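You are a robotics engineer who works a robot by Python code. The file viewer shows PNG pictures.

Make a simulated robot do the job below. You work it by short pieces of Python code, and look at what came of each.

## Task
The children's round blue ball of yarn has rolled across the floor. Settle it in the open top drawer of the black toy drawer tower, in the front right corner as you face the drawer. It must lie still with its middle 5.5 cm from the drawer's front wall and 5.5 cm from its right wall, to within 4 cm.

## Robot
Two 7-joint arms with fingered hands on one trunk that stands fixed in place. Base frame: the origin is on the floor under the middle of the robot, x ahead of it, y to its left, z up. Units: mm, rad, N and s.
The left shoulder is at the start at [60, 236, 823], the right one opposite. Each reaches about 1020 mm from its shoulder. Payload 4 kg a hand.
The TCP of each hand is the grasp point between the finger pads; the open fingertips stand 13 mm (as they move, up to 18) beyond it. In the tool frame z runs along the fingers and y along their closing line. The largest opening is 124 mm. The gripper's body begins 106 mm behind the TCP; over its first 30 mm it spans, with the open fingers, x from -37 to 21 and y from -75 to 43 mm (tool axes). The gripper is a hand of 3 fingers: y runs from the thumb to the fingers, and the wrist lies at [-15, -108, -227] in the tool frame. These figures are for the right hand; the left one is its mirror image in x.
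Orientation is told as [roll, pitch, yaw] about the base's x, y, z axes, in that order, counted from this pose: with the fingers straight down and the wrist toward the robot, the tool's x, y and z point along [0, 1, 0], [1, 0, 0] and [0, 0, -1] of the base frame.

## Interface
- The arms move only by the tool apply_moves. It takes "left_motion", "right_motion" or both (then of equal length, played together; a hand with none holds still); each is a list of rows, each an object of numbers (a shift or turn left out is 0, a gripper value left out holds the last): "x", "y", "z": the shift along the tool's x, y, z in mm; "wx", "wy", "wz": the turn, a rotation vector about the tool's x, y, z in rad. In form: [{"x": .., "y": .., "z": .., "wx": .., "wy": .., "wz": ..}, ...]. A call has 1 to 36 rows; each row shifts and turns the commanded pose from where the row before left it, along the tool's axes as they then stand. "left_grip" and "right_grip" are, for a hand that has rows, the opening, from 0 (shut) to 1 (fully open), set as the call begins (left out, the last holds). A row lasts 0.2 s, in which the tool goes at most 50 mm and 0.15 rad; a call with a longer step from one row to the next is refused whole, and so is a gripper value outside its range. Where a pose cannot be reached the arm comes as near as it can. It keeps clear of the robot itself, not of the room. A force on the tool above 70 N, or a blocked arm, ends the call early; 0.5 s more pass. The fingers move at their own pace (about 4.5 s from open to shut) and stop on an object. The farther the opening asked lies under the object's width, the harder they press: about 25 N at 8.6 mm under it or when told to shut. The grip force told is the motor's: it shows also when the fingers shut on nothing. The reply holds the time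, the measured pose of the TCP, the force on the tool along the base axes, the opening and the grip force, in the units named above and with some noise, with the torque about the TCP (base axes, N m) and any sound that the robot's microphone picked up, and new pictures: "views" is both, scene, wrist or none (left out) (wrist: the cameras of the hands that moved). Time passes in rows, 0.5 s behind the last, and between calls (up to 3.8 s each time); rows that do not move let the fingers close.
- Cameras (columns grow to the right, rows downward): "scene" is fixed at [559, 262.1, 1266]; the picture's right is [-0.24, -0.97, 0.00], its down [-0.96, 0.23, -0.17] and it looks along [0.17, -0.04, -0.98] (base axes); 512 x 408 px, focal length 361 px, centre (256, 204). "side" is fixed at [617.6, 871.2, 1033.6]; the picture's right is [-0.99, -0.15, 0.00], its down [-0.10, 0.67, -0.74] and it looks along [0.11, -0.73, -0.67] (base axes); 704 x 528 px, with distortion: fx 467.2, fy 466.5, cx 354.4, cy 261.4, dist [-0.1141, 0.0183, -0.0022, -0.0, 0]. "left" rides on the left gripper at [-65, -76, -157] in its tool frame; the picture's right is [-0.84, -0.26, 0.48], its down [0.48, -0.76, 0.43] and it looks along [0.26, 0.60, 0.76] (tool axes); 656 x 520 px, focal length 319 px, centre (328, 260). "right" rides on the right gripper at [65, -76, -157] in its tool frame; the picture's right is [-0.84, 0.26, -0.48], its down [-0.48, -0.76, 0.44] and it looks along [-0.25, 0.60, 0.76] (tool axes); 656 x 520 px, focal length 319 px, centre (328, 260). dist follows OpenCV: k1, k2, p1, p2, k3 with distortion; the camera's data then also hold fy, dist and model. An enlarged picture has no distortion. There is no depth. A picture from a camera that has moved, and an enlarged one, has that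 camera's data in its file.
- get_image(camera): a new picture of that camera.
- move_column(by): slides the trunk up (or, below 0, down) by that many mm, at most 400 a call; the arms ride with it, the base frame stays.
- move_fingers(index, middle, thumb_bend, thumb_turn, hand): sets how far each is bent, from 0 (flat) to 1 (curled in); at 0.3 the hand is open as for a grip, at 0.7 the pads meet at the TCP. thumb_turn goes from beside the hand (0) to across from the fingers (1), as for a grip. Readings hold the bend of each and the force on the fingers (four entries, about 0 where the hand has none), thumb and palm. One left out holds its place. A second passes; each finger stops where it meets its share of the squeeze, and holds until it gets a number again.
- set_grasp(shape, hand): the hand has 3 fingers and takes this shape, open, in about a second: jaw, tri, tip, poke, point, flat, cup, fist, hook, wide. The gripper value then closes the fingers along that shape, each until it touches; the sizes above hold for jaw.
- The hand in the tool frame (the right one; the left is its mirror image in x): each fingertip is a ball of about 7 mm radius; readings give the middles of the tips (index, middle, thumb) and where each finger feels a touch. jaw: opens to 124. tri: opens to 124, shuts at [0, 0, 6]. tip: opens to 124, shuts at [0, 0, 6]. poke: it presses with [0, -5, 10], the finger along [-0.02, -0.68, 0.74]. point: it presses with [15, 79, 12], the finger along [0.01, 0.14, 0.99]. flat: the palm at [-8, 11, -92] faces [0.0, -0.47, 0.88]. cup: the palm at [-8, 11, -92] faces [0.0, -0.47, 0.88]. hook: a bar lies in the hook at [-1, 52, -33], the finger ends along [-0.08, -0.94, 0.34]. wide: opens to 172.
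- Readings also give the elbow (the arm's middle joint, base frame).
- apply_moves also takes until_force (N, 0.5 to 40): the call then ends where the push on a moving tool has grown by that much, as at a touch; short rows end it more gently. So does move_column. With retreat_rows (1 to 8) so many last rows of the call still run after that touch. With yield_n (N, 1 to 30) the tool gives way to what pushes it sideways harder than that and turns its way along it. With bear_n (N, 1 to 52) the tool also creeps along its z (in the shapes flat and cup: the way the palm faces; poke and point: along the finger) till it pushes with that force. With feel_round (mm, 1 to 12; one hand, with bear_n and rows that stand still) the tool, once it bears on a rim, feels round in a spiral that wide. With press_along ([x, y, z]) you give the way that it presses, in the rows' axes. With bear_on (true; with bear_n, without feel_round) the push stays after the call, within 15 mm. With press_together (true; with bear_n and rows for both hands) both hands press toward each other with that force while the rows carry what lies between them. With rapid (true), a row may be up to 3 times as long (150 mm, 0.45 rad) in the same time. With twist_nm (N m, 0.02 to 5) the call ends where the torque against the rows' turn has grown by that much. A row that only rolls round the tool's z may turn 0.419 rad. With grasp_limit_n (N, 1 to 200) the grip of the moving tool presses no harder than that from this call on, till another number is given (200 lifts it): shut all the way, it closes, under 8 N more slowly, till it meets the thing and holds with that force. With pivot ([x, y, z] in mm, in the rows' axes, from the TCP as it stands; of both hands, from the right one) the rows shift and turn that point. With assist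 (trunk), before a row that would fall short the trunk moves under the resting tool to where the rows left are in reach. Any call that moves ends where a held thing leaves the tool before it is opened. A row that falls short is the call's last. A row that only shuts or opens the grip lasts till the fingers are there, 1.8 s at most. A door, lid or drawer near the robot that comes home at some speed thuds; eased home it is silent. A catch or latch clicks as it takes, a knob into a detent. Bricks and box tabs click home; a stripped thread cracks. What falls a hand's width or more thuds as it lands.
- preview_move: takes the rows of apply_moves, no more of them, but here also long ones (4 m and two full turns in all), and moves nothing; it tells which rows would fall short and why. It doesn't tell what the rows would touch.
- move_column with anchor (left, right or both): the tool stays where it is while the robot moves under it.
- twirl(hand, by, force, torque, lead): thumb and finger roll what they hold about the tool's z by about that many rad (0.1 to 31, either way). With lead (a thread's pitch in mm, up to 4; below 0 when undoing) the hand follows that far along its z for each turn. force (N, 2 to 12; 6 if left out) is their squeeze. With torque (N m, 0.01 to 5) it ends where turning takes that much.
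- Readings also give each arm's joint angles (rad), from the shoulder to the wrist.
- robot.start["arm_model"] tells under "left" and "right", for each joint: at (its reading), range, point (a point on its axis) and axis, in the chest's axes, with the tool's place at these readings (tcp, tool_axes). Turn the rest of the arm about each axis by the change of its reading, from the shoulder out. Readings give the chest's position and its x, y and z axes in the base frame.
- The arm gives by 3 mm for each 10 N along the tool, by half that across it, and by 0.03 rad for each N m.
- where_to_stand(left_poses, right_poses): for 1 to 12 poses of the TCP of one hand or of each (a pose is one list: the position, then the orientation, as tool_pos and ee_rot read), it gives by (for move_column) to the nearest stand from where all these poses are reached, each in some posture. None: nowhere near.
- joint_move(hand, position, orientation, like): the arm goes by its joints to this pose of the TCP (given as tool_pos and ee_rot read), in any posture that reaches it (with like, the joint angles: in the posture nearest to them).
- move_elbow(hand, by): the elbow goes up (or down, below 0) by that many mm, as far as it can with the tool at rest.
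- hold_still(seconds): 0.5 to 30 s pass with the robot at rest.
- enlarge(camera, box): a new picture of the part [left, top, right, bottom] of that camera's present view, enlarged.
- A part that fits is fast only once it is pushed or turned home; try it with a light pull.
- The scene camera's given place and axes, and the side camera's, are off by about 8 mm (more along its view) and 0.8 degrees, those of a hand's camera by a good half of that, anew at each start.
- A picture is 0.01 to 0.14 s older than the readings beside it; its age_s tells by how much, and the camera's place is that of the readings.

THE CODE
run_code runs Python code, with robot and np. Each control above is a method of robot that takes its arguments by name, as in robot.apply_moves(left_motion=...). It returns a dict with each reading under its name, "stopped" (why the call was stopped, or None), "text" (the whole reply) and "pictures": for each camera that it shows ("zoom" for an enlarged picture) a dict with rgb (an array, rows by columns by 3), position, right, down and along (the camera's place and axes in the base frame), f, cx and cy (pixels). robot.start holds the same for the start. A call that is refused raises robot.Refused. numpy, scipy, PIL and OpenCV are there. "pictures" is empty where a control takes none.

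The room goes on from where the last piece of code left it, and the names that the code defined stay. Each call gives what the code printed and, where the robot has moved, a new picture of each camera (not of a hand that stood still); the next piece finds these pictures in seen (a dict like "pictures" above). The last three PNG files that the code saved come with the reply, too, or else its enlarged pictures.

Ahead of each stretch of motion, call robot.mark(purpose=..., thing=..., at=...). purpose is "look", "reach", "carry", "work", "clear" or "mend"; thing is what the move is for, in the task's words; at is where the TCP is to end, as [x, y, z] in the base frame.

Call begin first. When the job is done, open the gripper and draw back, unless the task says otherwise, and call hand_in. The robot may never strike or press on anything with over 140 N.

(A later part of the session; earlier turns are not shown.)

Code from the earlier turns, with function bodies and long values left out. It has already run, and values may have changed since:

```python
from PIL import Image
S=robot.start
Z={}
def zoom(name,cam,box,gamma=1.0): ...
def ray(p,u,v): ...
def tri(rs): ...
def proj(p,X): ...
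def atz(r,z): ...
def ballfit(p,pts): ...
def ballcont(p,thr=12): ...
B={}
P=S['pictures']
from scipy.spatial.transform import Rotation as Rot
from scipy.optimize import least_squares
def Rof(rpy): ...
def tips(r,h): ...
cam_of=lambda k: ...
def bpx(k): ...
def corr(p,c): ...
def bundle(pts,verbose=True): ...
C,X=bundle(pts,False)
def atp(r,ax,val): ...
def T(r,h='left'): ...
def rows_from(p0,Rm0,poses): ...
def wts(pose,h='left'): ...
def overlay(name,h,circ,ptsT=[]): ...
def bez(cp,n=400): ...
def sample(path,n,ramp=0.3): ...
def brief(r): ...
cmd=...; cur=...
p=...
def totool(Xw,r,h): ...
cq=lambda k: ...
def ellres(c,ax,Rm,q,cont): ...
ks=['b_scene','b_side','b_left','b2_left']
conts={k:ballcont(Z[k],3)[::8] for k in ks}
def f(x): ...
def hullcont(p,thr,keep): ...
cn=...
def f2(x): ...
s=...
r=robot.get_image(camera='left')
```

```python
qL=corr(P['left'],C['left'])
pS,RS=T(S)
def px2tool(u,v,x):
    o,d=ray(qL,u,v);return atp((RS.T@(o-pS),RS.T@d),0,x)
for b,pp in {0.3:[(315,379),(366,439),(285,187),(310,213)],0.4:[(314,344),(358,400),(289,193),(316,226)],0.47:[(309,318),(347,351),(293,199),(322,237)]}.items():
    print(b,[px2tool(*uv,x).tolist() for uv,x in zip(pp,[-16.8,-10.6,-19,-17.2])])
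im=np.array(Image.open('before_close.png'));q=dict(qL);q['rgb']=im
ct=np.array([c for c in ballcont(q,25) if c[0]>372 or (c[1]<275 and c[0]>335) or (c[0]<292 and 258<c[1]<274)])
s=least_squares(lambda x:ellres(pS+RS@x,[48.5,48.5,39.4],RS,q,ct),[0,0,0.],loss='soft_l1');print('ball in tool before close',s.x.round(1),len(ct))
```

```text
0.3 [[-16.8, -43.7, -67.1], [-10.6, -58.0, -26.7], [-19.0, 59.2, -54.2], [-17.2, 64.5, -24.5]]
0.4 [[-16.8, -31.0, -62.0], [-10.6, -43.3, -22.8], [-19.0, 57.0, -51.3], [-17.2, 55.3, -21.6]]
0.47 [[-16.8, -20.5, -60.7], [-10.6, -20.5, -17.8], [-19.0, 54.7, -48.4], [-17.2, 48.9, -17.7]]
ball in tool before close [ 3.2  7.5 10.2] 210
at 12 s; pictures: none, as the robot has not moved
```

```python
def handpts(thumb_open=0.0):
    W=np.array([15,-108,-227.]);ax=np.array([0,.604,.797]);e1=np.array([1.,0,0]);e2=np.cross(ax,e1)
    L={}
    L['flange']=np.array([np.r_[W+s*ax+r*(np.cos(t)*e1+np.sin(t)*e2),0] for s,r in [(102,29),(97,30),(92,32),(84,33),(75,33),(60,36),(45,42),(25,46),(0,48)] for t in np.linspace(0,2*np.pi,48,endpoint=False)])
    a=thumb_open
    mcp=np.array([-4,-32-12*a,-62-2*a]);ip=np.array([-1,-45-13.6*a,-22.5-2*a]);tip=np.array([0.5,-56-13*a,5-2.5*a])
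    L['thumb']=np.array([np.r_[mcp+(ip-mcp)*t,12] for t in np.linspace(0,1,6)]+[np.r_[ip+(tip-ip)*t,9] for t in np.linspace(0,1,6)]+[np.r_[mcp,17]])
    L['palm']=np.array([[x,y,z,16] for x in (0,12,22) for y,z in [(-40,-132),(-25,-122),(-5,-113)]],float)
    L['cam']=np.array([[-68,-83,-166,26.]])
    return L
boxes={'front':([813,206,422],[824,553,598]),'right':([824,215,431],[1150,223,577])}
def clear(p,Rm,L):
    o={}
    for k,A in L.items():
        Q=p+A[:,:3]@Rm.T
        for b,(lo,hi) in boxes.items():
            d=np.maximum(np.array(lo)-Q,Q-np.array(hi))
            sd=np.linalg.norm(np.maximum(d,0),axis=1)+np.minimum(d.max(1),0)-A[:,3]
            o[k+'-'+b]=round(float(sd.min()),1)
    return o
res=[]
for depth in [15,22]:
  res=[]
  bt=np.array([0,7,-depth]);L=handpts(0.4)
  for yaw in np.arange(0.5,1.25,0.1):
    for pitch in np.arange(0,0.3,0.04):
      for roll in np.arange(-0.25,0.11,0.05):
        Rm=Rof([roll,pitch,yaw])
        for dx in [60,64,68,72]:
          for dy in [60,64,68,72]:
            p=np.array([823+dx,222.5+dy,477])-Rm@bt
            w=p+Rm@[15,-108,-227];reach=np.linalg.norm(w-[60,236,823])
            if reach>760: continue
            c=clear(p,Rm,L);res.append((min(c.values()),dx,dy,round(roll,2),round(pitch,2),round(yaw,2),round(reach),c))
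  print('depth',depth)
  for dx,dy in [(60,60),(64,64),(64,68),(68,64),(68,68),(72,72)]:
    print(max([r for r in res if r[1]==dx and r[2]==dy],key=lambda r:r[0]))
```

```text
depth 15
(-0.3, 60, 60, np.float64(-0.05), np.float64(0.16), np.float64(0.8), 758, {'flange-front': 2.1, 'flange-right': 35.8, 'thumb-front': 1.3, 'thumb-right': -0.3, 'palm-front': 3.6, 'palm-right': 33.3, 'cam-front': 48.3, 'cam-right': 43.7})
(1.5, 64, 64, np.float64(-0.2), np.float64(0.28), np.float64(0.8), 760, {'flange-front': 2.5, 'flange-right': 59.2, 'thumb-front': 7.1, 'thumb-right': 1.5, 'palm-front': 4.6, 'palm-right': 57.8, 'cam-front': 58.3, 'cam-right': 54.5})
(2.5, 64, 68, np.float64(-0.2), np.float64(0.28), np.float64(0.8), 760, {'flange-front': 2.5, 'flange-right': 62.8, 'thumb-front': 7.1, 'thumb-right': 5.5, 'palm-front': 4.6, 'palm-right': 61.6, 'cam-front': 58.3, 'cam-right': 55.0})
(1.3, 68, 64, np.float64(-0.1), np.float64(0.16), np.float64(0.8), 759, {'flange-front': 1.3, 'flange-right': 41.5, 'thumb-front': 10.0, 'thumb-right': 3.1, 'palm-front': 7.3, 'palm-right': 40.3, 'cam-front': 51.3, 'cam-right': 44.2})
(1.3, 68, 68, np.float64(-0.1), np.float64(0.16), np.float64(0.8), 759, {'flange-front': 1.3, 'flange-right': 44.8, 'thumb-front': 10.0, 'thumb-right': 7.1, 'palm-front': 7.3, 'palm-right': 44.0, 'cam-front': 51.3, 'cam-right': 43.7})
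(3.1, 72, 72, np.float64(-0.1), np.float64(0.16), np.float64(0.6), 759, {'flange-front': 3.1, 'flange-right': 55.9, 'thumb-front': 4.7, 'thumb-right': 21.6, 'palm-front': 12.8, 'palm-right': 53.1, 'cam-front': 42.1, 'cam-right': 43.4})
depth 22
(-3.7, 60, 60, np.float64(-0.05), np.float64(0.16), np.float64(0.8), 759, {'flange-front': -3.7, 'flange-right': 30.4, 'thumb-front': 0.8, 'thumb-right': -1.3, 'palm-front': 3.0, 'palm-right': 29.5, 'cam-front': 44.0, 'cam-right': 37.5})
(-2.4, 64, 64, np.float64(-0.0), np.float64(0.12), np.float64(0.7), 760, {'flange-front': -2.4, 'flange-right': 29.8, 'thumb-front': -0.5, 'thumb-right': 9.3, 'palm-front': 7.2, 'palm-right': 28.5, 'cam-front': 37.7, 'cam-right': 34.1})
(-2.4, 64, 68, np.float64(-0.0), np.float64(0.12), np.float64(0.7), 760, {'flange-front': -2.4, 'flange-right': 33.1, 'thumb-front': -0.5, 'thumb-right': 13.3, 'palm-front': 7.2, 'palm-right': 32.3, 'cam-front': 36.7, 'cam-right': 32.4})
(-1.3, 68, 64, np.float64(-0.0), np.float64(0.12), np.float64(0.6), 760, {'flange-front': -1.3, 'flange-right': 33.3, 'thumb-front': -0.7, 'thumb-right': 14.9, 'palm-front': 10.9, 'palm-right': 31.0, 'cam-front': 32.7, 'cam-right': 33.4})
(-1.3, 68, 68, np.float64(-0.0), np.float64(0.12), np.float64(0.6), 760, {'flange-front': -1.3, 'flange-right': 36.6, 'thumb-front': -0.7, 'thumb-right': 18.9, 'palm-front': 10.9, 'palm-right': 34.8, 'cam-front': 31.7, 'cam-right': 31.8})
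(-0.3, 72, 72, np.float64(-0.1), np.float64(0.16), np.float64(0.5), 759, {'flange-front': -0.3, 'flange-right': 55.7, 'thumb-front': 0.3, 'thumb-right': 26.4, 'palm-front': 13.5, 'palm-right': 53.0, 'cam-front': 31.3, 'cam-right': 36.5})
at 12 s; pictures: none, as the robot has not moved
```

```python
from scipy.optimize import differential_evolution
def clearf(p,Rm,L):
    o={}
    for k,A in L.items():
        Q=p+A[:,:3]@Rm.T
        for b,(lo,hi) in boxes.items():
            d=np.maximum(np.array(lo)-Q,Q-np.array(hi))
            o[k+'-'+b]=float((np.linalg.norm(np.maximum(d,0),axis=1)+np.minimum(d.max(1),0)-A[:,3]).min())
    return o
def opt(depth,dx,dy,low,yr=(0.2,1.7)):
    bt=np.array([0,6,-depth]);L=handpts(0.4)
    L['fing']=np.array([[-8,64,6,8],[9,64,5,8],[12,79,-52,10],[11,74,-18,9],[-10,67,-18,9]],float)
    def ev(x):
        Rm=Rof(x);p=np.array([823+dx,222.5+dy,477])-Rm@bt
        w=p+Rm@[15,-108,-227];d=w-[60,236,823]
        reach=np.linalg.norm(d[:2]) if low else np.linalg.norm(d)
        fl=min((p+Rm@t)[2]-7-437 for t in np.array([[-8,69,6],[9,69,5],[0,-69,2.4]]))
        return clearf(p,Rm,L),reach,fl
    def cost(x):
        c,reach,fl=ev(x);return -min(c.values())+3*max(0,reach-762)+3*max(0,3-fl)
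    s=differential_evolution(cost,[(-.4,.4),(-.2,.5),yr],seed=1,maxiter=40,popsize=12,tol=1e-3)
    c,reach,fl=ev(s.x)
    print(depth,dx,dy,low,s.x.round(2),round(reach),round(fl,1),{k:round(v,1) for k,v in c.items() if v<15})
for low in [False,True]:
    for depth in [10,15]:
        for dx,dy in [(64,64),(70,66),(78,64)]:
            opt(depth,dx,dy,low)
opt(15,66,66,True,(-1.7,-0.2))
```

```text
10 64 64 False [-0.01  0.11  0.8 ] 762 10.3 {'flange-front': 5.9, 'thumb-front': 5.9, 'thumb-right': 5.9, 'palm-front': 8.7}
10 70 66 False [-0.09  0.17  0.7 ] 762 6.8 {'flange-front': 7.9, 'thumb-front': 7.9, 'thumb-right': 11.9, 'palm-front': 13.0}
10 78 64 False [-0.03  0.1   0.57] 762 10.9 {'flange-front': 10.3, 'thumb-front': 10.3}
15 64 64 False [-0.03  0.15  0.74] 762 3.0 {'flange-front': 2.9, 'thumb-front': 2.9, 'thumb-right': 7.7, 'palm-front': 8.9}
15 70 66 False [-0.05  0.15  0.64] 762 3.4 {'flange-front': 4.5, 'thumb-front': 4.5, 'palm-front': 13.5}
15 78 64 False [-0.04  0.11  0.49] 762 5.3 {'flange-front': 7.3, 'thumb-front': 7.3}
10 64 64 True [0.11 0.03 0.82] 762 14.2 {'flange-front': 6.5, 'thumb-front': 6.4, 'thumb-right': 6.4, 'palm-front': 12.7}
10 70 66 True [0.07 0.07 0.77] 762 12.3 {'flange-front': 10.2, 'thumb-front': 10.2, 'thumb-right': 10.2}
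10 78 64 True [0.06 0.07 0.66] 762 12.3 {'flange-front': 13.6, 'thumb-front': 13.6, 'thumb-right': 13.6}
15 64 64 True [0.06 0.1  0.81] 762 5.6 {'flange-front': 5.6, 'thumb-front': 5.6, 'thumb-right': 5.6, 'palm-front': 12.7}
15 70 66 True [-0.01  0.15  0.75] 762 3.0 {'flange-front': 8.9, 'thumb-front': 8.9, 'thumb-right': 9.8}
15 78 64 True [-0.04  0.15  0.63] 762 3.0 {'flange-front': 12.0, 'thumb-front': 12.0, 'thumb-right': 13.7}
15 66 66 True [ 0.16  0.12 -0.74] 758 3.8 {'flange-front': 7.7, 'thumb-front': 7.7, 'palm-front': 12.8, 'fing-right': 7.7}
at 12 s; pictures: none, as the robot has not moved
```

```python
Rg=np.array([0,0.12,0.73])
bt=np.array([0,6,-11.])
g=np.array([422,434.5,40])-Rof(Rg)@bt
pre=g+[0,0,105]
Pp,u=sample(bez([cmd[0],[485,370,150],pre+[12,-12,22],pre]),14,0.35)
poses=[(q,Rof(np.array([0,0,0.3])*(1-a)+Rg*a)) for q,a in zip(Pp,u)]
pv=robot.preview_move(left_motion=rows_from(*cmd,poses+[(g,Rof(Rg))]));print(pv['text'])
if 'every row is in reach' in pv['text']:
    robot.mark(purpose='mend',thing='blue ball of yarn',at=g.round().tolist())
    cur=robot.apply_moves(left_motion=rows_from(*cmd,poses),left_grip=1.0,views='both');brief(cur)
    cmd=poses[-1]
```

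```text
every row is in reach
left fingertips at the last pose, as now bent (base frame): [[427.0, 430.0, 25.0], [416.0, 442.0, 25.0], [408.0, 424.0, 25.0]]
stopped None
  clock 15.7
  left_tool_pos [416.0, 430.9, 137.8]
  left_ee_rot [0.004, 0.119, 0.725]
  left_wrist_force [1.1, 0.0, 0.0]
  left_torque [-0.01, 0.02, 0.0]
  left_gripper_width 118.9
  left_grasp_force 0.1
  left_finger forces [0.0, 0.0, 0.1, 0.0, 0.1, 0.0]
  left_fingertips [[-8.8, 68.4, 5.3], [8.8, 70.0, 4.9], [0.0, -68.5, 1.8]]
  left_joint angles [0.464, 1.515, -0.337, 1.758, 0.162, -0.805, 0.131]
  left_elbow [409.5, 408.4, 743.5]
  chest position [1.1, 0.3, 823.3]
at 16 s; pictures: scene, left, side
```

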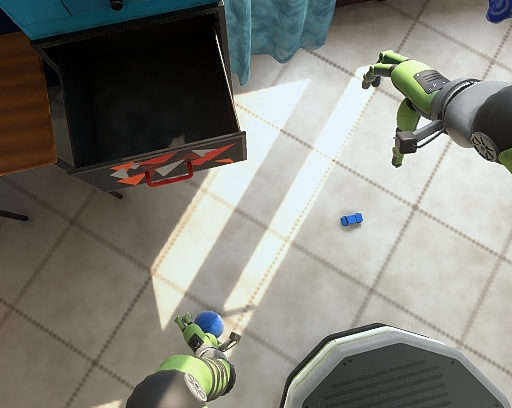

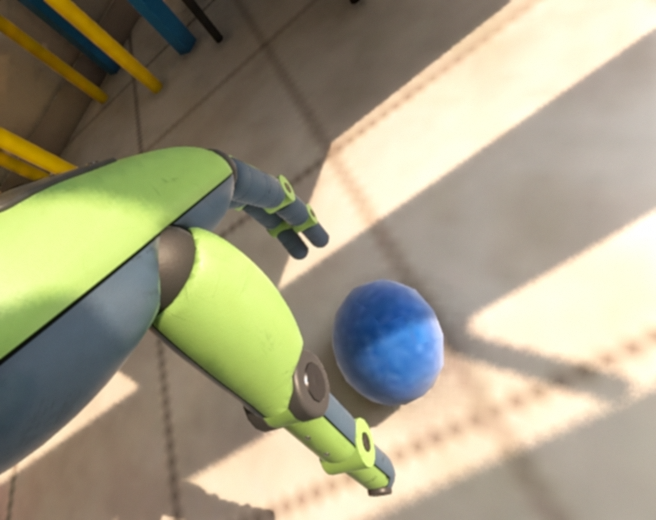

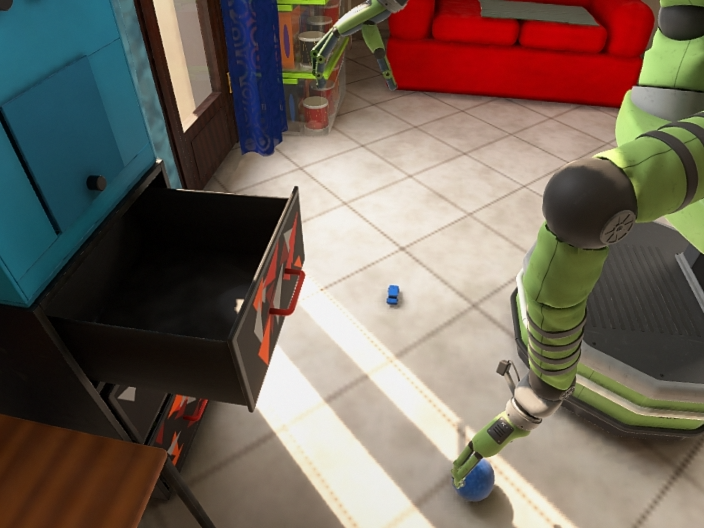

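```python
def fitball(views,c0,zfloor=0.0,verbose=True):
    def f(x):
        Rm=Rot.from_rotvec([x[3],x[4],0]).as_matrix();out=[]
        for q,ct in views: out+=list(ellres(x[:3],[48.5,48.5,39.4],Rm,q,ct))
        nz=Rm[2,2];h=np.sqrt(48.5**2*(1-nz**2)+39.4**2*nz**2)
        if zfloor is not None: out.append((x[2]-zfloor-h)*0.5)
        return np.array(out)
    ss=[least_squares(f,np.r_[c0,a,b],loss='soft_l1') for a,b in [(0.01,0),(.5,0),(-.5,0),(0,.5),(0,-.5)]]
    ss.sort(key=lambda s:s.cost);seenn=[]
    for s in ss:
        n=Rot.from_rotvec([s.x[3],s.x[4],0]).as_matrix()[:,2]
        if not any(abs(n@m)>.995 for m in seenn):
            seenn.append(n)
            if verbose: print('   ',s.x[:3].round(1),n.round(2),round(s.cost,1))
    return ss[0].x
def look():
    p=robot.enlarge(camera='left',box=[300,250,490,440])['pictures']['zoom']
    q=corr(p,C['left']);return fitball([(q,ballcont(p,5)[::10])],[425,425,40]),p
for pic in [cur['pictures']['left'],seen['left']]:
    q=corr(pic,C['left']);q['rgb']=pic['rgb'].copy();q['rgb'][:250]=0;q['rgb'][:,:325]=0;q['rgb'][410:]=0
    fitball([(q,ballcont(q,25)[::3])],[425,425,40]);print()
for i in range(3):
    x,p=look();Image.fromarray(p['rgb']).save(f'k{i}.png')
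    if i<2: cur=robot.hold_still(seconds=0.7);print(cur['clock'],cur['left_tool_pos'])
```

```text
[425.1 434.9  29.1] [-0.51  0.57  0.65] 17.9
    [426.4 433.   28.6] [-0.48  0.85 -0.22] 19.6

    [424.9 434.8  29.8] [ 0.5  -0.56 -0.67] 18.0
    [426.2 432.9  29.2] [-0.46  0.85 -0.23] 20.1

    [423.  432.9  40.5] [ 0.42 -0.47 -0.78] 6.6
    [424.4 430.5  39.9] [-0.39  0.85 -0.36] 9.1
16.4 [416.1, 431.0, 137.9]
    [422.8 432.5  40.4] [-0.42  0.46  0.78] 6.6
    [424.2 430.2  39.8] [ 0.39 -0.85  0.37] 9.2
17.1 [416.1, 431.0, 137.9]
    [422.8 432.5  40.4] [ 0.42 -0.47 -0.78] 6.8
    [424.3 430.1  39.7] [-0.39  0.85 -0.37] 9.2
at 17 s; pictures: scene, side, k0.png, k1.png, k2.png
```

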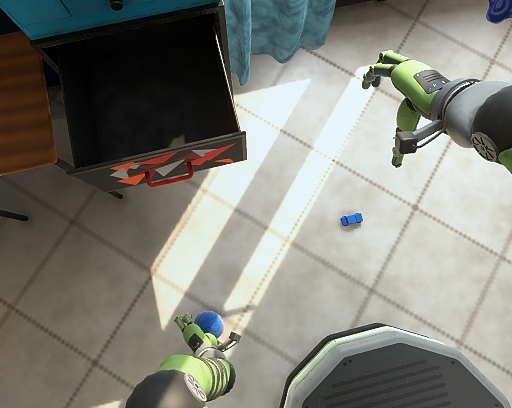

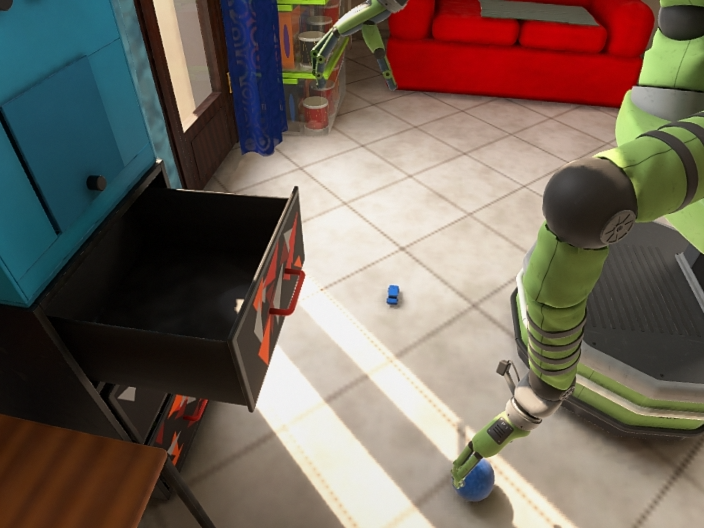

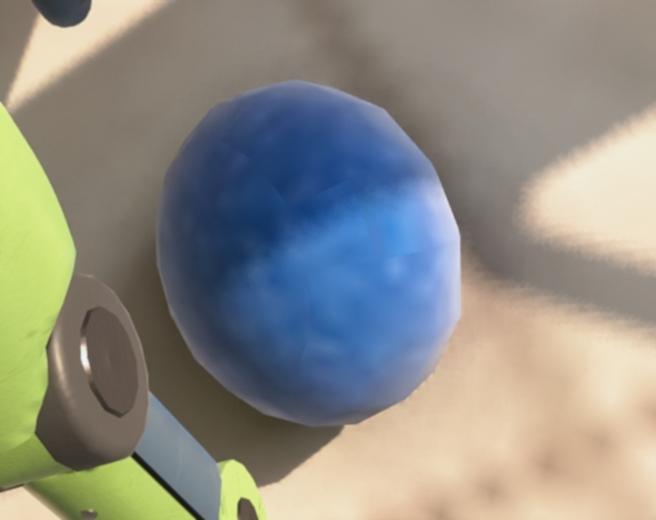

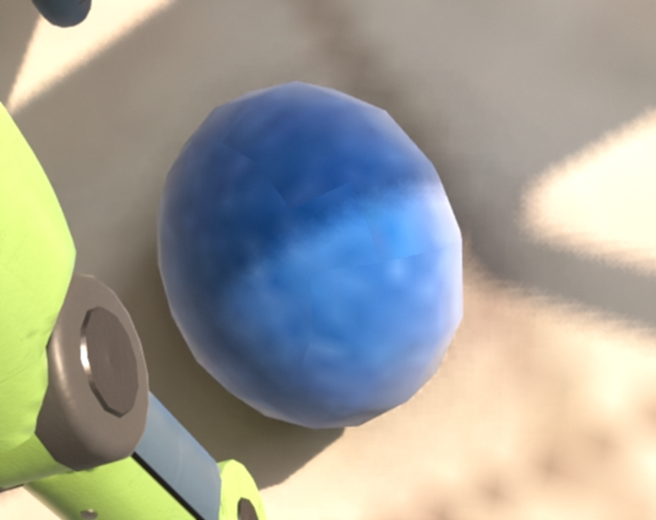

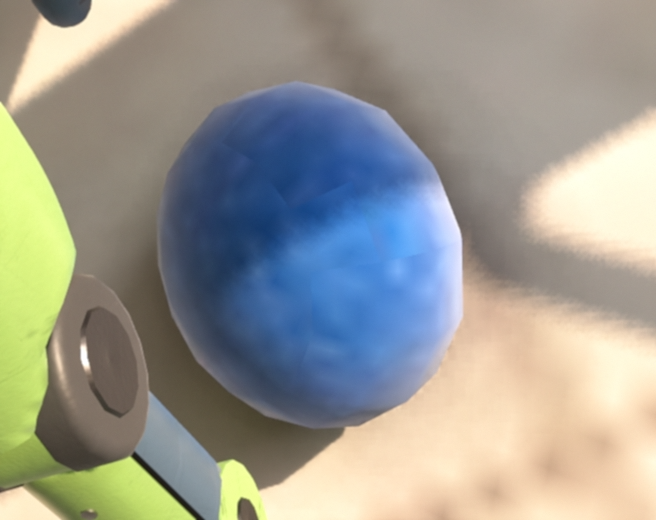

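```python
q=corr(p,C['left']);bc=x[:3].copy();bc=q['position']+(bc-q['position'])*(43.5-q['position'][2])/(bc[2]-q['position'][2]);print(bc)
g=bc-Rof(Rg)@np.array([-0.7,6,-17.5]);g[2]=26.0;print(g)
err=np.array(cur['left_tool_pos'])-cmd[0];print('tracking',err)
Pp,u=sample(bez([cmd[0],g+[0,0,50],g]),8,0.4)
poses=[(q_,cmd[1]) for q_ in Pp]
robot.mark(purpose='mend',thing='blue ball of yarn',at=g.round().tolist())
cur=robot.apply_moves(left_motion=rows_from(*cmd,poses));brief(cur)
cmd=poses[-1]
zoom('g_left','left',[240,200,450,500])
zoom('g_side','side',[420,415,540,525])
zoom('g_scene','scene',[170,290,250,370])
```

```text
[422.7492643 431.448481   43.5      ]
[416.28244879 426.60059185  26.        ]
tracking [-0.47983531  1.35060039  3.10262175]
stopped None
  clock 19.2
  left_tool_pos [415.9, 426.8, 29.0]
  left_ee_rot [0.004, 0.119, 0.725]
  left_wrist_force [-0.4, -0.5, -0.5]
  left_torque [-0.01, -0.01, -0.03]
  left_gripper_width 118.9
  left_grasp_force 0.1
  left_finger forces [0.0, 0.0, 0.1, 0.0, 0.0, 0.1]
  left_fingertips [[-8.8, 68.4, 5.3], [8.8, 70.0, 4.9], [0.0, -68.5, 1.8]]
  left_joint angles [0.545, 1.778, -0.344, 1.389, 0.194, -0.714, 0.106]
  left_elbow [377.2, 388.3, 640.4]
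  chest position [1.1, 0.2, 823.3]
g_left {'position': array([415.6, 340.1, 194.5]), 'right': array([ 0.3191, -0.8325, -0.4528]), 'down': array([-0.9256, -0.171 , -0.338 ]), 'along': array([ 0.204 ,  0.5268, -0.8251]), 'f': 552.7, 'cx': 298.5, 'cy': 104.0, 'age_s': 0.115, 'rgb': (520, 656, 3)}
g_side {'position': array([ 617.6,  871.2, 1033.6]), 'right': array([-0.9885, -0.1514,  0.    ]), 'down': array([-0.1019,  0.665 , -0.7399]), 'along': array([ 0.112 , -0.7314, -0.6727]), 'f': 1966.1, 'cx': -203.5, 'cy': -658.6, 'age_s': 0.127, 'rgb': (525, 704, 3)}
g_scene {'position': array([ 559. ,  262.1, 1266. ]), 'right': array([-0.238 , -0.9713,  0.    ]), 'down': array([-0.9564,  0.2344, -0.1741]), 'along': array([ 0.1691, -0.0414, -0.9847]), 'f': 1839.6, 'cx': 490.6, 'cy': -438.6, 'age_s': 0.107, 'rgb': (408, 512, 3)}
at 19 s; pictures: scene, left, side, g_left.png, g_side.png, g_scene.png
```

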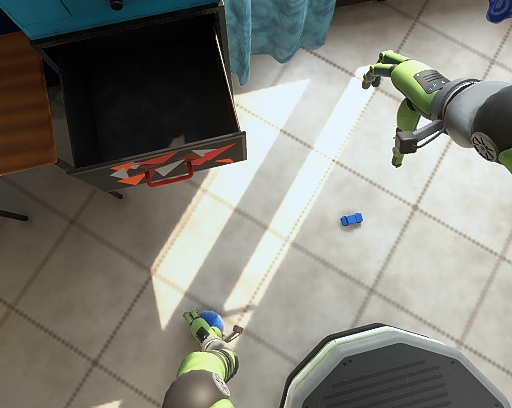

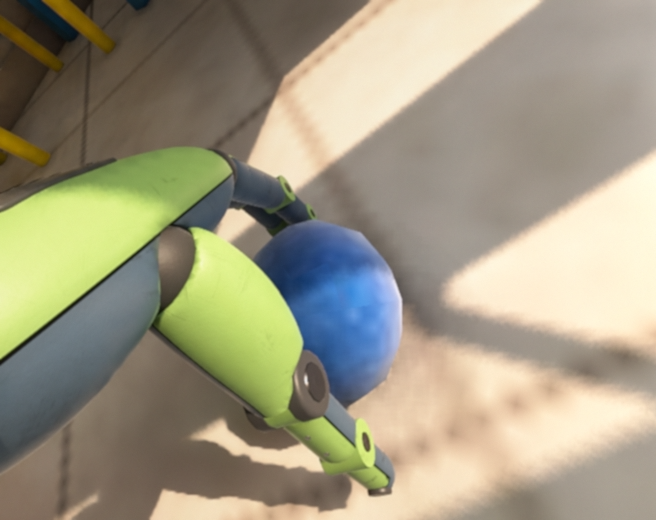

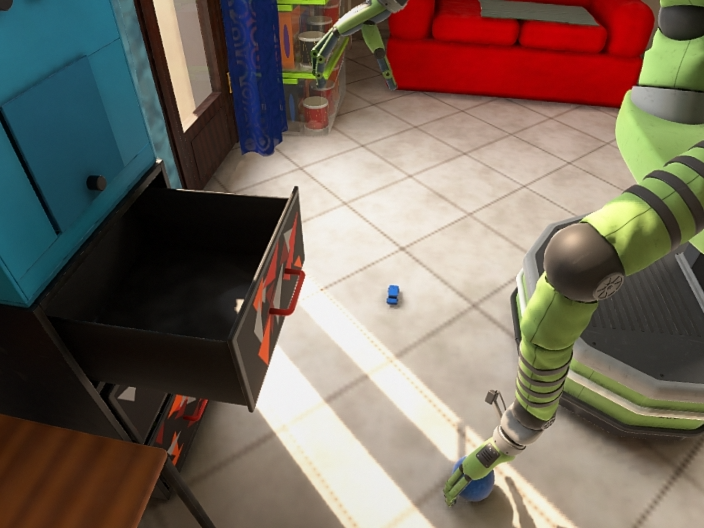

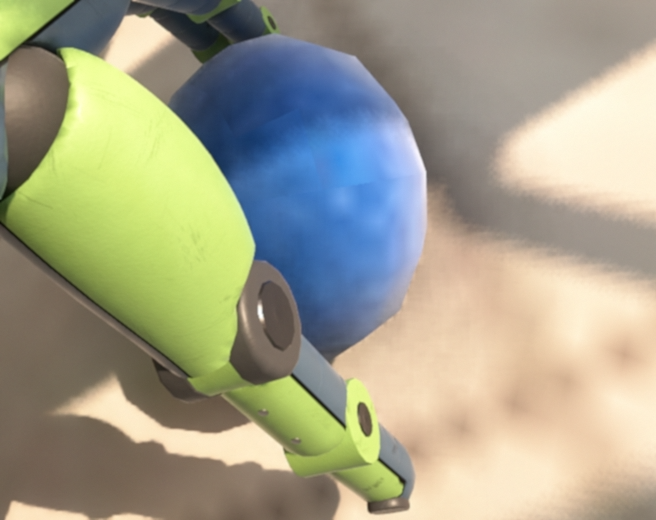

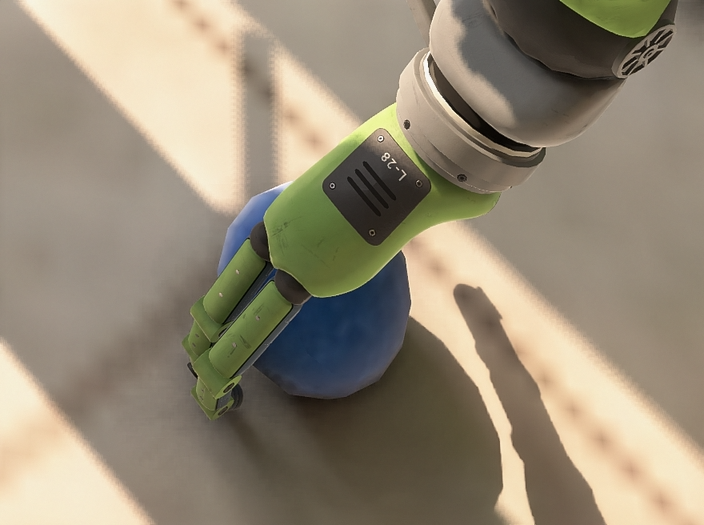

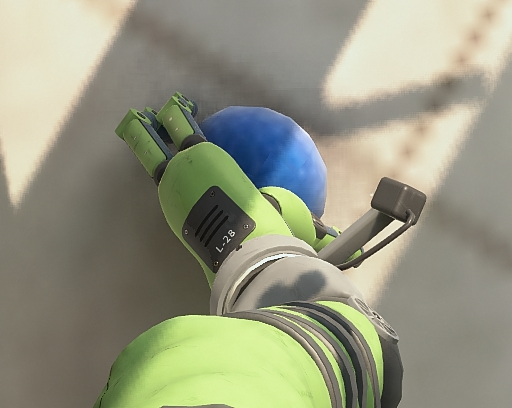

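```python
s1,s2=totool(X['scr1'],S,'left'),totool(X['scr2'],S,'left')
pc,Rc=T(cur)
def local(name,obs):
    q=cq(name);e=np.array([np.array(uv)-proj(q,pc+Rc@np.array(t)) for t,uv in obs]);print(name,e.round(1).tolist())
    q['cx']+=e[:,0].mean();q['cy']+=e[:,1].mean();return q
q1=local('g_side',[(s1,(372,233)),(s2,(419,183)),([8.8,70,4.9],(231,396))])
q2=local('g_scene',[(s1,(186,232)),(s2,(218,266))])
q3=cq('g_left')
c1=np.array([(290,182),(252,198),(227,230),(218,270),(262,372),(290,393),(325,399),(358,395),(378,380),(400,347),(411,305),(404,256)],float)
c2=np.array([(202,123),(222,108),(258,107),(293,119),(317,146),(327,176),(326,208)],float)
c3=np.array([(170,102),(200,66),(232,44),(272,35),(315,43),(356,56),(404,110),(427,175),(423,243),(402,307),(371,335),(338,356)],float)
xx=fitball([(q1,c1),(q2,c2),(q3,c3)],[423,432,42],zfloor=None)
print(totool(xx[:3],cur,'left'))
xx=fitball([(q3,np.repeat(c3,3,0)),(corr(p,C['left']),ballcont(p,5)[::25])],[423,432,42],zfloor=None)
print(totool(xx[:3],cur,'left'))
```

```text
g_side [[0.3, 9.2], [0.3, 7.4], [2.6, 9.4]]
g_scene [[-1.7, 1.0], [1.1, 2.8]]
    [422.7 432.6  42.6] [-0.36  0.37  0.85] 9.3
[ -0.2   7.2 -14.5]
    [422.7 432.1  42.1] [ 0.46 -0.49 -0.74] 9.7
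[ -0.5   7.  -14. ]
at 19 s; pictures: none, as the robot has not moved
```

```python
nxt=(cmd[0]+[0,0,-4],cmd[1])
robot.mark(purpose='mend',thing='blue ball of yarn',at=[416,427,25])
cur=robot.apply_moves(left_motion=rows_from(*cmd,[nxt])+[{}]*8,left_grip=0.0,grasp_limit_n=6);brief(cur);print(cur.get('left_touch'),cur.get('left_mean force'))
cmd=nxt
zoom('h0_left','left',[240,200,450,500])
cur=robot.hold_still(seconds=1.0);brief(cur);print(cur.get('left_touch'),cur.get('left_mean force'))
zoom('h1_left','left',[240,200,450,500])
```

```text
stopped None
  clock 21.5
  left_tool_pos [415.2, 426.6, 25.2]
  left_ee_rot [0.005, 0.119, 0.724]
  left_wrist_force [-1.4, -0.9, 3.0]
  left_torque [-0.04, 0.01, -0.01]
  left_gripper_width 89.8
  left_grasp_force 6.3
  left_finger forces [5.6, 4.1, 0.0, 0.0, 12.8, 0.0]
  left_fingertips [[-7.5, 49.9, 5.6], [9.8, 50.8, 4.7], [0.8, -55.0, 5.2]]
  left_joint angles [0.55, 1.789, -0.344, 1.372, 0.192, -0.707, 0.105]
  left_elbow [379.2, 393.1, 635.2]
  chest position [1.0, 0.2, 823.4]
[[-7.4, 48.7, -2.2], [7.5, 46.4, 1.9], [-4.0, -27.2, -38.5]] [-0.37, -0.04, 0.83]
h0_left {'position': array([415.6, 340.8, 191. ]), 'right': array([ 0.3175, -0.8337, -0.4519]), 'down': array([-0.9259, -0.1696, -0.3376]), 'along': array([ 0.2048,  0.5256, -0.8257]), 'f': 552.7, 'cx': 298.5, 'cy': 104.0, 'age_s': 0.116, 'rgb': (520, 656, 3)}
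stopped None
  clock 22.5
  left_tool_pos [415.7, 426.7, 25.2]
  left_ee_rot [0.004, 0.119, 0.726]
  left_wrist_force [0.5, -0.6, 1.6]
  left_torque [0.02, -0.02, -0.02]
  left_gripper_width 87.4
  left_grasp_force 5.6
  left_finger forces [1.9, 2.0, 0.0, 0.0, 5.2, 0.0]
  left_fingertips [[-8.2, 48.1, 5.3], [9.4, 48.8, 4.5], [-0.6, -51.1, 6.2]]
  left_joint angles [0.55, 1.789, -0.344, 1.372, 0.192, -0.709, 0.105]
  left_elbow [379.2, 393.1, 635.2]
  chest position [1.1, 0.2, 823.3]
[[-7.3, 47.0, -2.8], [7.2, 44.8, 1.8], [-3.2, -25.9, -28.6]] [-0.32, 0.11, 1.75]
h1_left {'position': array([415.8, 340.9, 191. ]), 'right': array([ 0.3183, -0.8335, -0.4517]), 'down': array([-0.9254, -0.1698, -0.3387]), 'along': array([ 0.2056,  0.5258, -0.8253]), 'f': 552.7, 'cx': 298.5, 'cy': 104.0, 'age_s': 0.116, 'rgb': (520, 656, 3)}
at 22 s; pictures: scene, left, side, h0_left.png, h1_left.png
```

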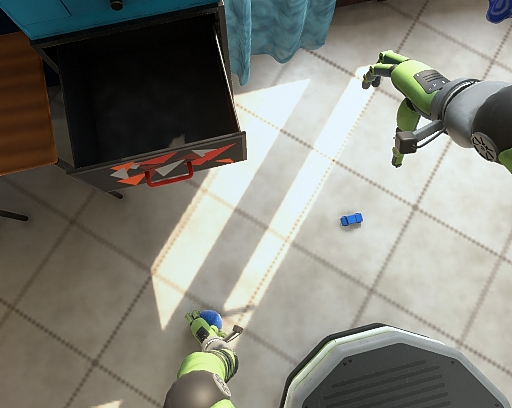

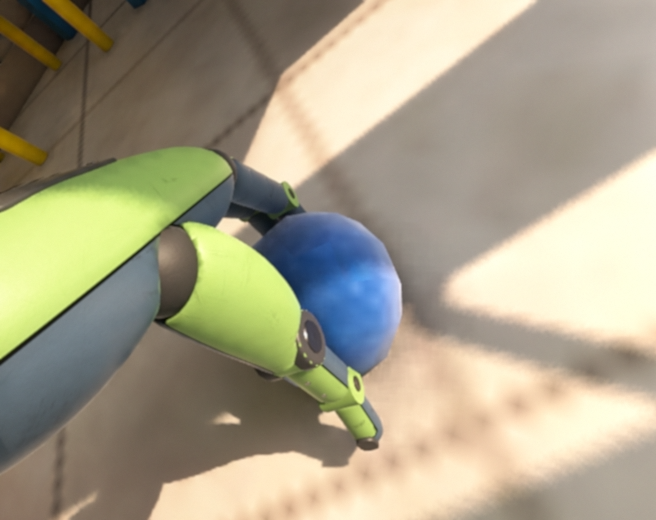

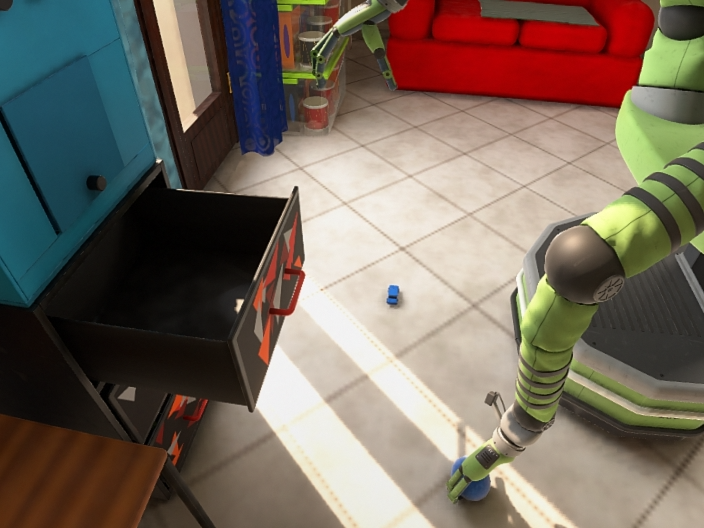

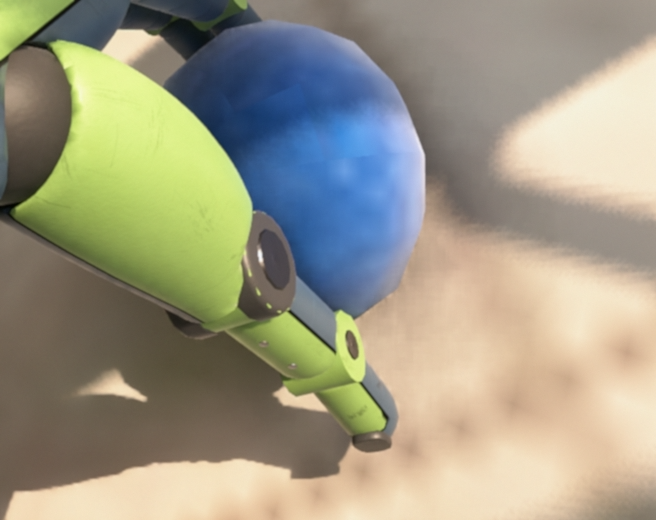

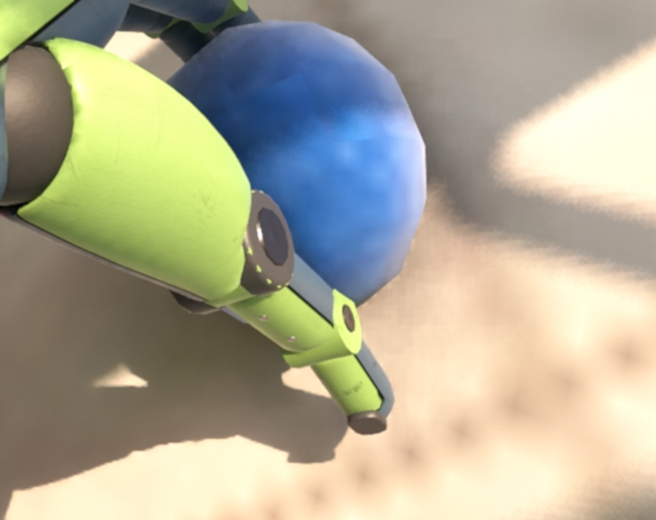

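```python
def grip(r): print(r['clock'],r['stopped'],r['left_tool_pos'],'w',r['left_gripper_width'],r['left_grasp_force'],r['left_finger forces'],r['left_fingertips'],r.get('left_touch'),r.get('left_mean force'),r['left_wrist_force'])
cur=robot.hold_still(seconds=0.6);grip(cur)
zoom('h2_left','left',[240,200,450,500])
```

```text
23.1 None [415.5, 426.7, 25.0] w 86.1 5.7 [1.2, 1.5, 0.1, 0.0, 4.2, 0.1] [[-7.7, 46.7, 4.4], [9.6, 48.2, 4.8], [-0.3, -49.7, 5.6]] [[-7.2, 44.7, -3.7], [7.6, 44.2, 2.2], [-5.2, -26.5, -24.4]] [-0.11, -0.2, 1.08] [-0.1, 0.7, 0.7]
h2_left {'position': array([415.7, 340.9, 190.8]), 'right': array([ 0.318 , -0.8335, -0.4519]), 'down': array([-0.9256, -0.1698, -0.3382]), 'along': array([ 0.2052,  0.5258, -0.8254]), 'f': 552.7, 'cx': 298.5, 'cy': 104.0, 'age_s': 0.117, 'rgb': (520, 656, 3)}
at 23 s; pictures: scene, side, h2_left.png
```

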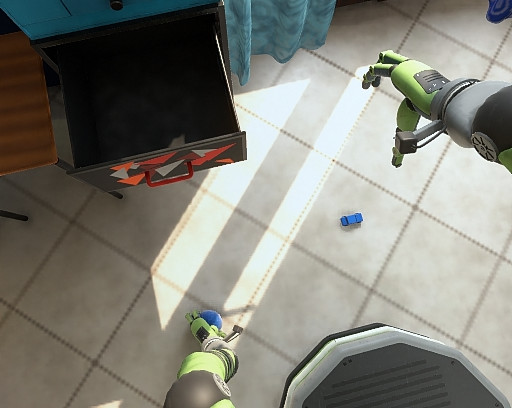

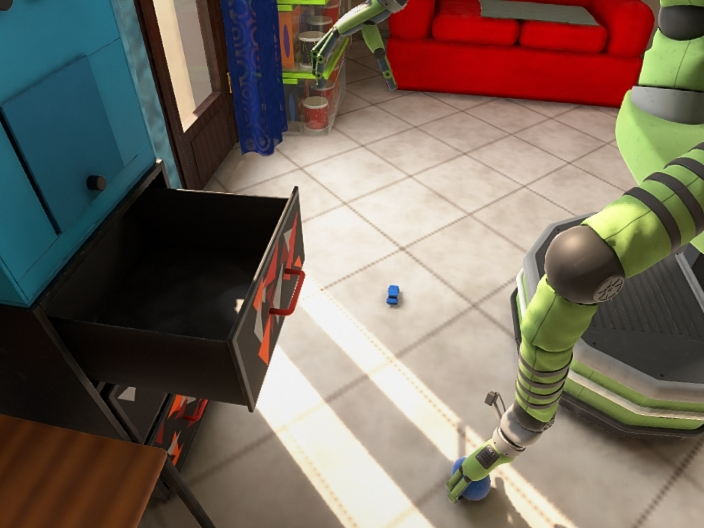

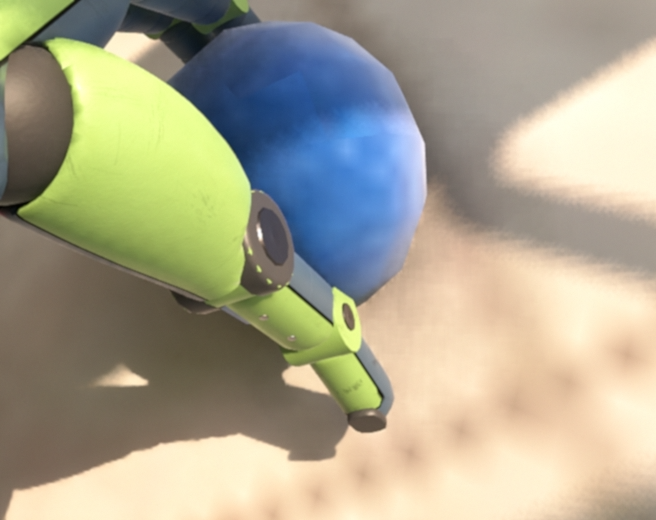

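```python
poses=[(cmd[0]+[0,0,z],cmd[1]) for z in [2,7,16,29,44,56,62]]
robot.mark(purpose='carry',thing='blue ball of yarn',at=[884,283,463])
cur=robot.apply_moves(left_motion=rows_from(*cmd,poses));grip(cur)
cmd=poses[-1]
zoom('h3_left','left',[240,200,450,500])
```

```text
25.1 None [416.1, 428.5, 86.7] w 85.6 6.2 [1.7, 1.4, 0.0, 0.1, 3.5, 0.1] [[-7.5, 45.7, 4.7], [10.1, 46.3, 5.2], [1.1, -47.4, 5.2]] [[-7.0, 44.2, -1.6], [7.0, 43.9, 0.9], [-2.6, -24.7, -25.4]] None [0.3, 0.9, -0.1]
h3_left {'position': array([415.8, 340.8, 253. ]), 'right': array([ 0.3186, -0.8332, -0.4521]), 'down': array([-0.9256, -0.1706, -0.3379]), 'along': array([ 0.2044,  0.5261, -0.8255]), 'f': 552.7, 'cx': 298.5, 'cy': 104.0, 'age_s': 0.117, 'rgb': (520, 656, 3)}
at 25 s; pictures: scene, left, side, h3_left.png
```

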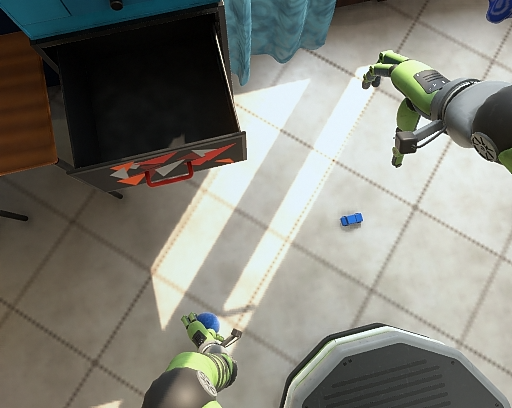

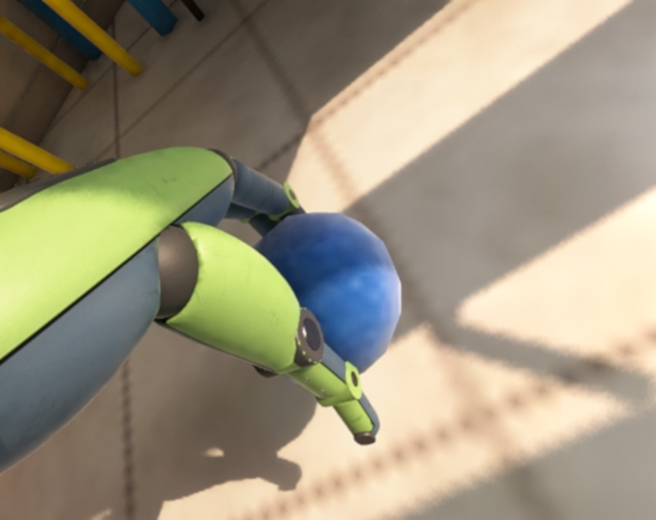

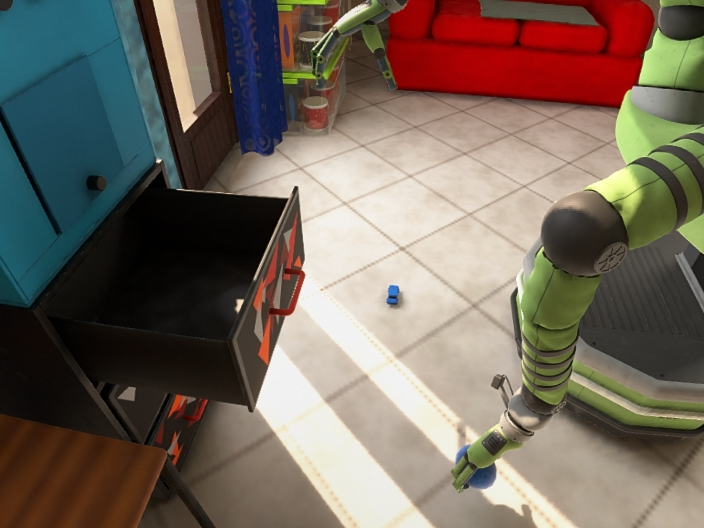

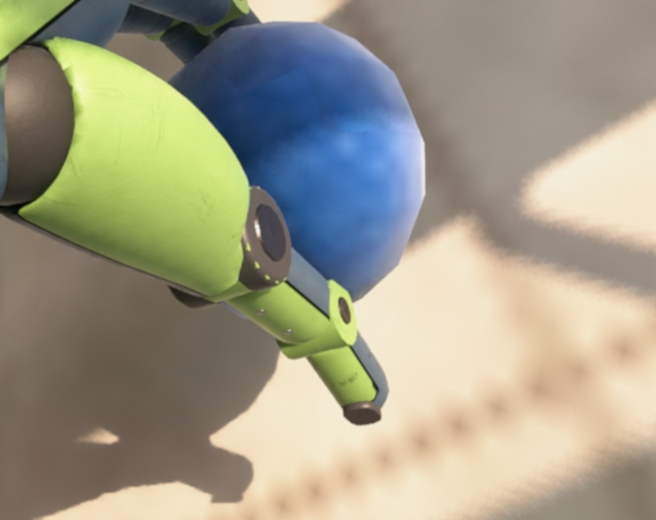

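```python
bt=np.array([0,8.5,-17.])
def opt2(dx,dy,zb=479,rmax=762,low=False):
    L=handpts(0.5)
    def ev(x):
        Rm=Rof(x);p=np.array([823+dx,222.5+dy,zb])-Rm@bt
        d=p+Rm@[15,-108,-227]-[60,236,823]
        fl=min((p+Rm@t)[2]-7-437 for t in np.array([[-8,64,6],[9,64,5],[0,-64,3]]))
        return clearf(p,Rm,L),np.linalg.norm(d[:2] if low else d),fl,p
    def cost(x):
        c,reach,fl,_=ev(x);return -min(c.values())+3*max(0,reach-rmax)+3*max(0,3-fl)
    s=differential_evolution(cost,[(-.4,.4),(-.2,.5),(0.2,1.7)],seed=1,maxiter=40,popsize=12,tol=1e-3)
    c,reach,fl,p=ev(s.x)
    print(dx,dy,zb,low,s.x.round(3),p.round(1),round(reach),round(fl,1),{k:round(v,1) for k,v in c.items() if v<15})
    return p,s.x
for a in [(64,64),(68,64),(72,62),(76,60)]:
    opt2(*a);opt2(*a,zb=483);opt2(*a,low=True)
for rmax in [758,762,765,768]:
    pp,rr=opt2(68,64,rmax=rmax)
    pv=robot.preview_move(left_motion=rows_from(*cmd,[(np.array([520,380,560.]),Rof(rr)),(np.array([700,320,690.]),Rof(rr))]+[(pp+[0,0,h],Rof(rr)) for h in [200,150,100,60,30,10,0]]));print(pv['text'])
```

```text
64 64 479 False [-0.022  0.14   0.791] [879.7 278.6 463.4] 762 4.7 {'flange-front': 2.5, 'thumb-front': 2.5, 'thumb-right': 2.5, 'palm-front': 7.0}
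64 64 483 False [0.042 0.065 0.809] [879.9 280.1 466.6] 762 12.1 {'flange-front': 3.2, 'thumb-front': 3.2, 'thumb-right': 3.2, 'palm-front': 6.7}
64 64 479 True [0.113 0.045 0.83 ] [879.3 281.  462.5] 762 8.8 {'flange-front': 3.4, 'thumb-front': 3.4, 'thumb-right': 3.4, 'palm-front': 11.2, 'palm-right': 13.3}
68 64 479 False [-0.074  0.177  0.727] [883.4 278.  463.8] 762 3.0 {'flange-front': 3.7, 'thumb-front': 3.8, 'thumb-right': 4.8, 'palm-front': 10.0}
68 64 483 False [0.014 0.09  0.762] [883.6 279.8 466.8] 762 11.0 {'flange-front': 5.0, 'thumb-front': 5.0, 'thumb-right': 5.0, 'palm-front': 9.8}
68 64 479 True [0.106 0.049 0.788] [883.2 281.2 462.5] 762 8.6 {'flange-front': 5.4, 'thumb-front': 5.4, 'thumb-right': 5.4, 'palm-front': 14.0, 'palm-right': 14.8}
72 62 479 False [-0.082  0.169  0.658] [887.  276.5 463.7] 762 3.3 {'flange-front': 4.6, 'thumb-front': 4.6, 'thumb-right': 6.6, 'palm-front': 13.0}
72 62 483 False [0.01  0.09  0.702] [887.3 278.2 466.8] 762 11.0 {'flange-front': 6.2, 'thumb-front': 6.2, 'thumb-right': 6.2, 'palm-front': 12.8}
72 62 479 True [0.113 0.046 0.731] [886.8 279.7 462.5] 762 8.7 {'flange-front': 6.6, 'thumb-front': 6.6, 'thumb-right': 6.6, 'palm-right': 13.4}
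76 60 479 False [-0.054  0.134  0.606] [890.7 275.7 463.3] 762 5.3 {'flange-front': 6.2, 'thumb-front': 6.2, 'thumb-right': 8.3}
76 60 483 False [0.006 0.087 0.642] [891.  276.6 466.8] 762 11.2 {'flange-front': 7.6, 'thumb-front': 7.6, 'thumb-right': 7.6}
76 60 479 True [0.111 0.05  0.671] [890.5 278.2 462.6] 762 8.5 {'flange-front': 8.0, 'thumb-front': 7.9, 'thumb-right': 7.9, 'palm-right': 13.6}
68 64 479 False [-0.094  0.174  0.688] [883.3 278.1 463.8] 758 3.0 {'flange-front': 2.1, 'thumb-front': 2.1, 'thumb-right': 6.7, 'palm-front': 8.3}
every row is in reach
left fingertips at the last pose, as now bent (base frame): [[922.0, 299.0, 453.0], [911.0, 313.0, 451.0], [844.0, 247.0, 467.0]]
68 64 479 False [-0.074  0.177  0.727] [883.4 278.  463.8] 762 3.0 {'flange-front': 3.7, 'thumb-front': 3.8, 'thumb-right': 4.8, 'palm-front': 10.0}
every row is in reach
left fingertips at the last pose, as now bent (base frame): [[921.0, 300.0, 453.0], [910.0, 314.0, 451.0], [846.0, 245.0, 468.0]]
68 64 479 False [-0.02   0.142  0.753] [883.3 278.9 463.4] 765 4.5 {'flange-front': 4.5, 'thumb-front': 4.5, 'thumb-right': 4.5, 'palm-front': 11.3}
every row is in reach
left fingertips at the last pose, as now bent (base frame): [[920.0, 303.0, 453.0], [909.0, 317.0, 453.0], [846.0, 246.0, 465.0]]
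68 64 479 False [0.039 0.1   0.769] [883.3 279.9 462.9] 768 6.3 {'flange-front': 4.9, 'thumb-front': 4.9, 'thumb-right': 4.9, 'palm-front': 12.4}
every row is in reach
left fingertips at the last pose, as now bent (base frame): [[920.0, 305.0, 455.0], [908.0, 319.0, 455.0], [846.0, 247.0, 463.0]]
at 25 s; pictures: scene, side
```

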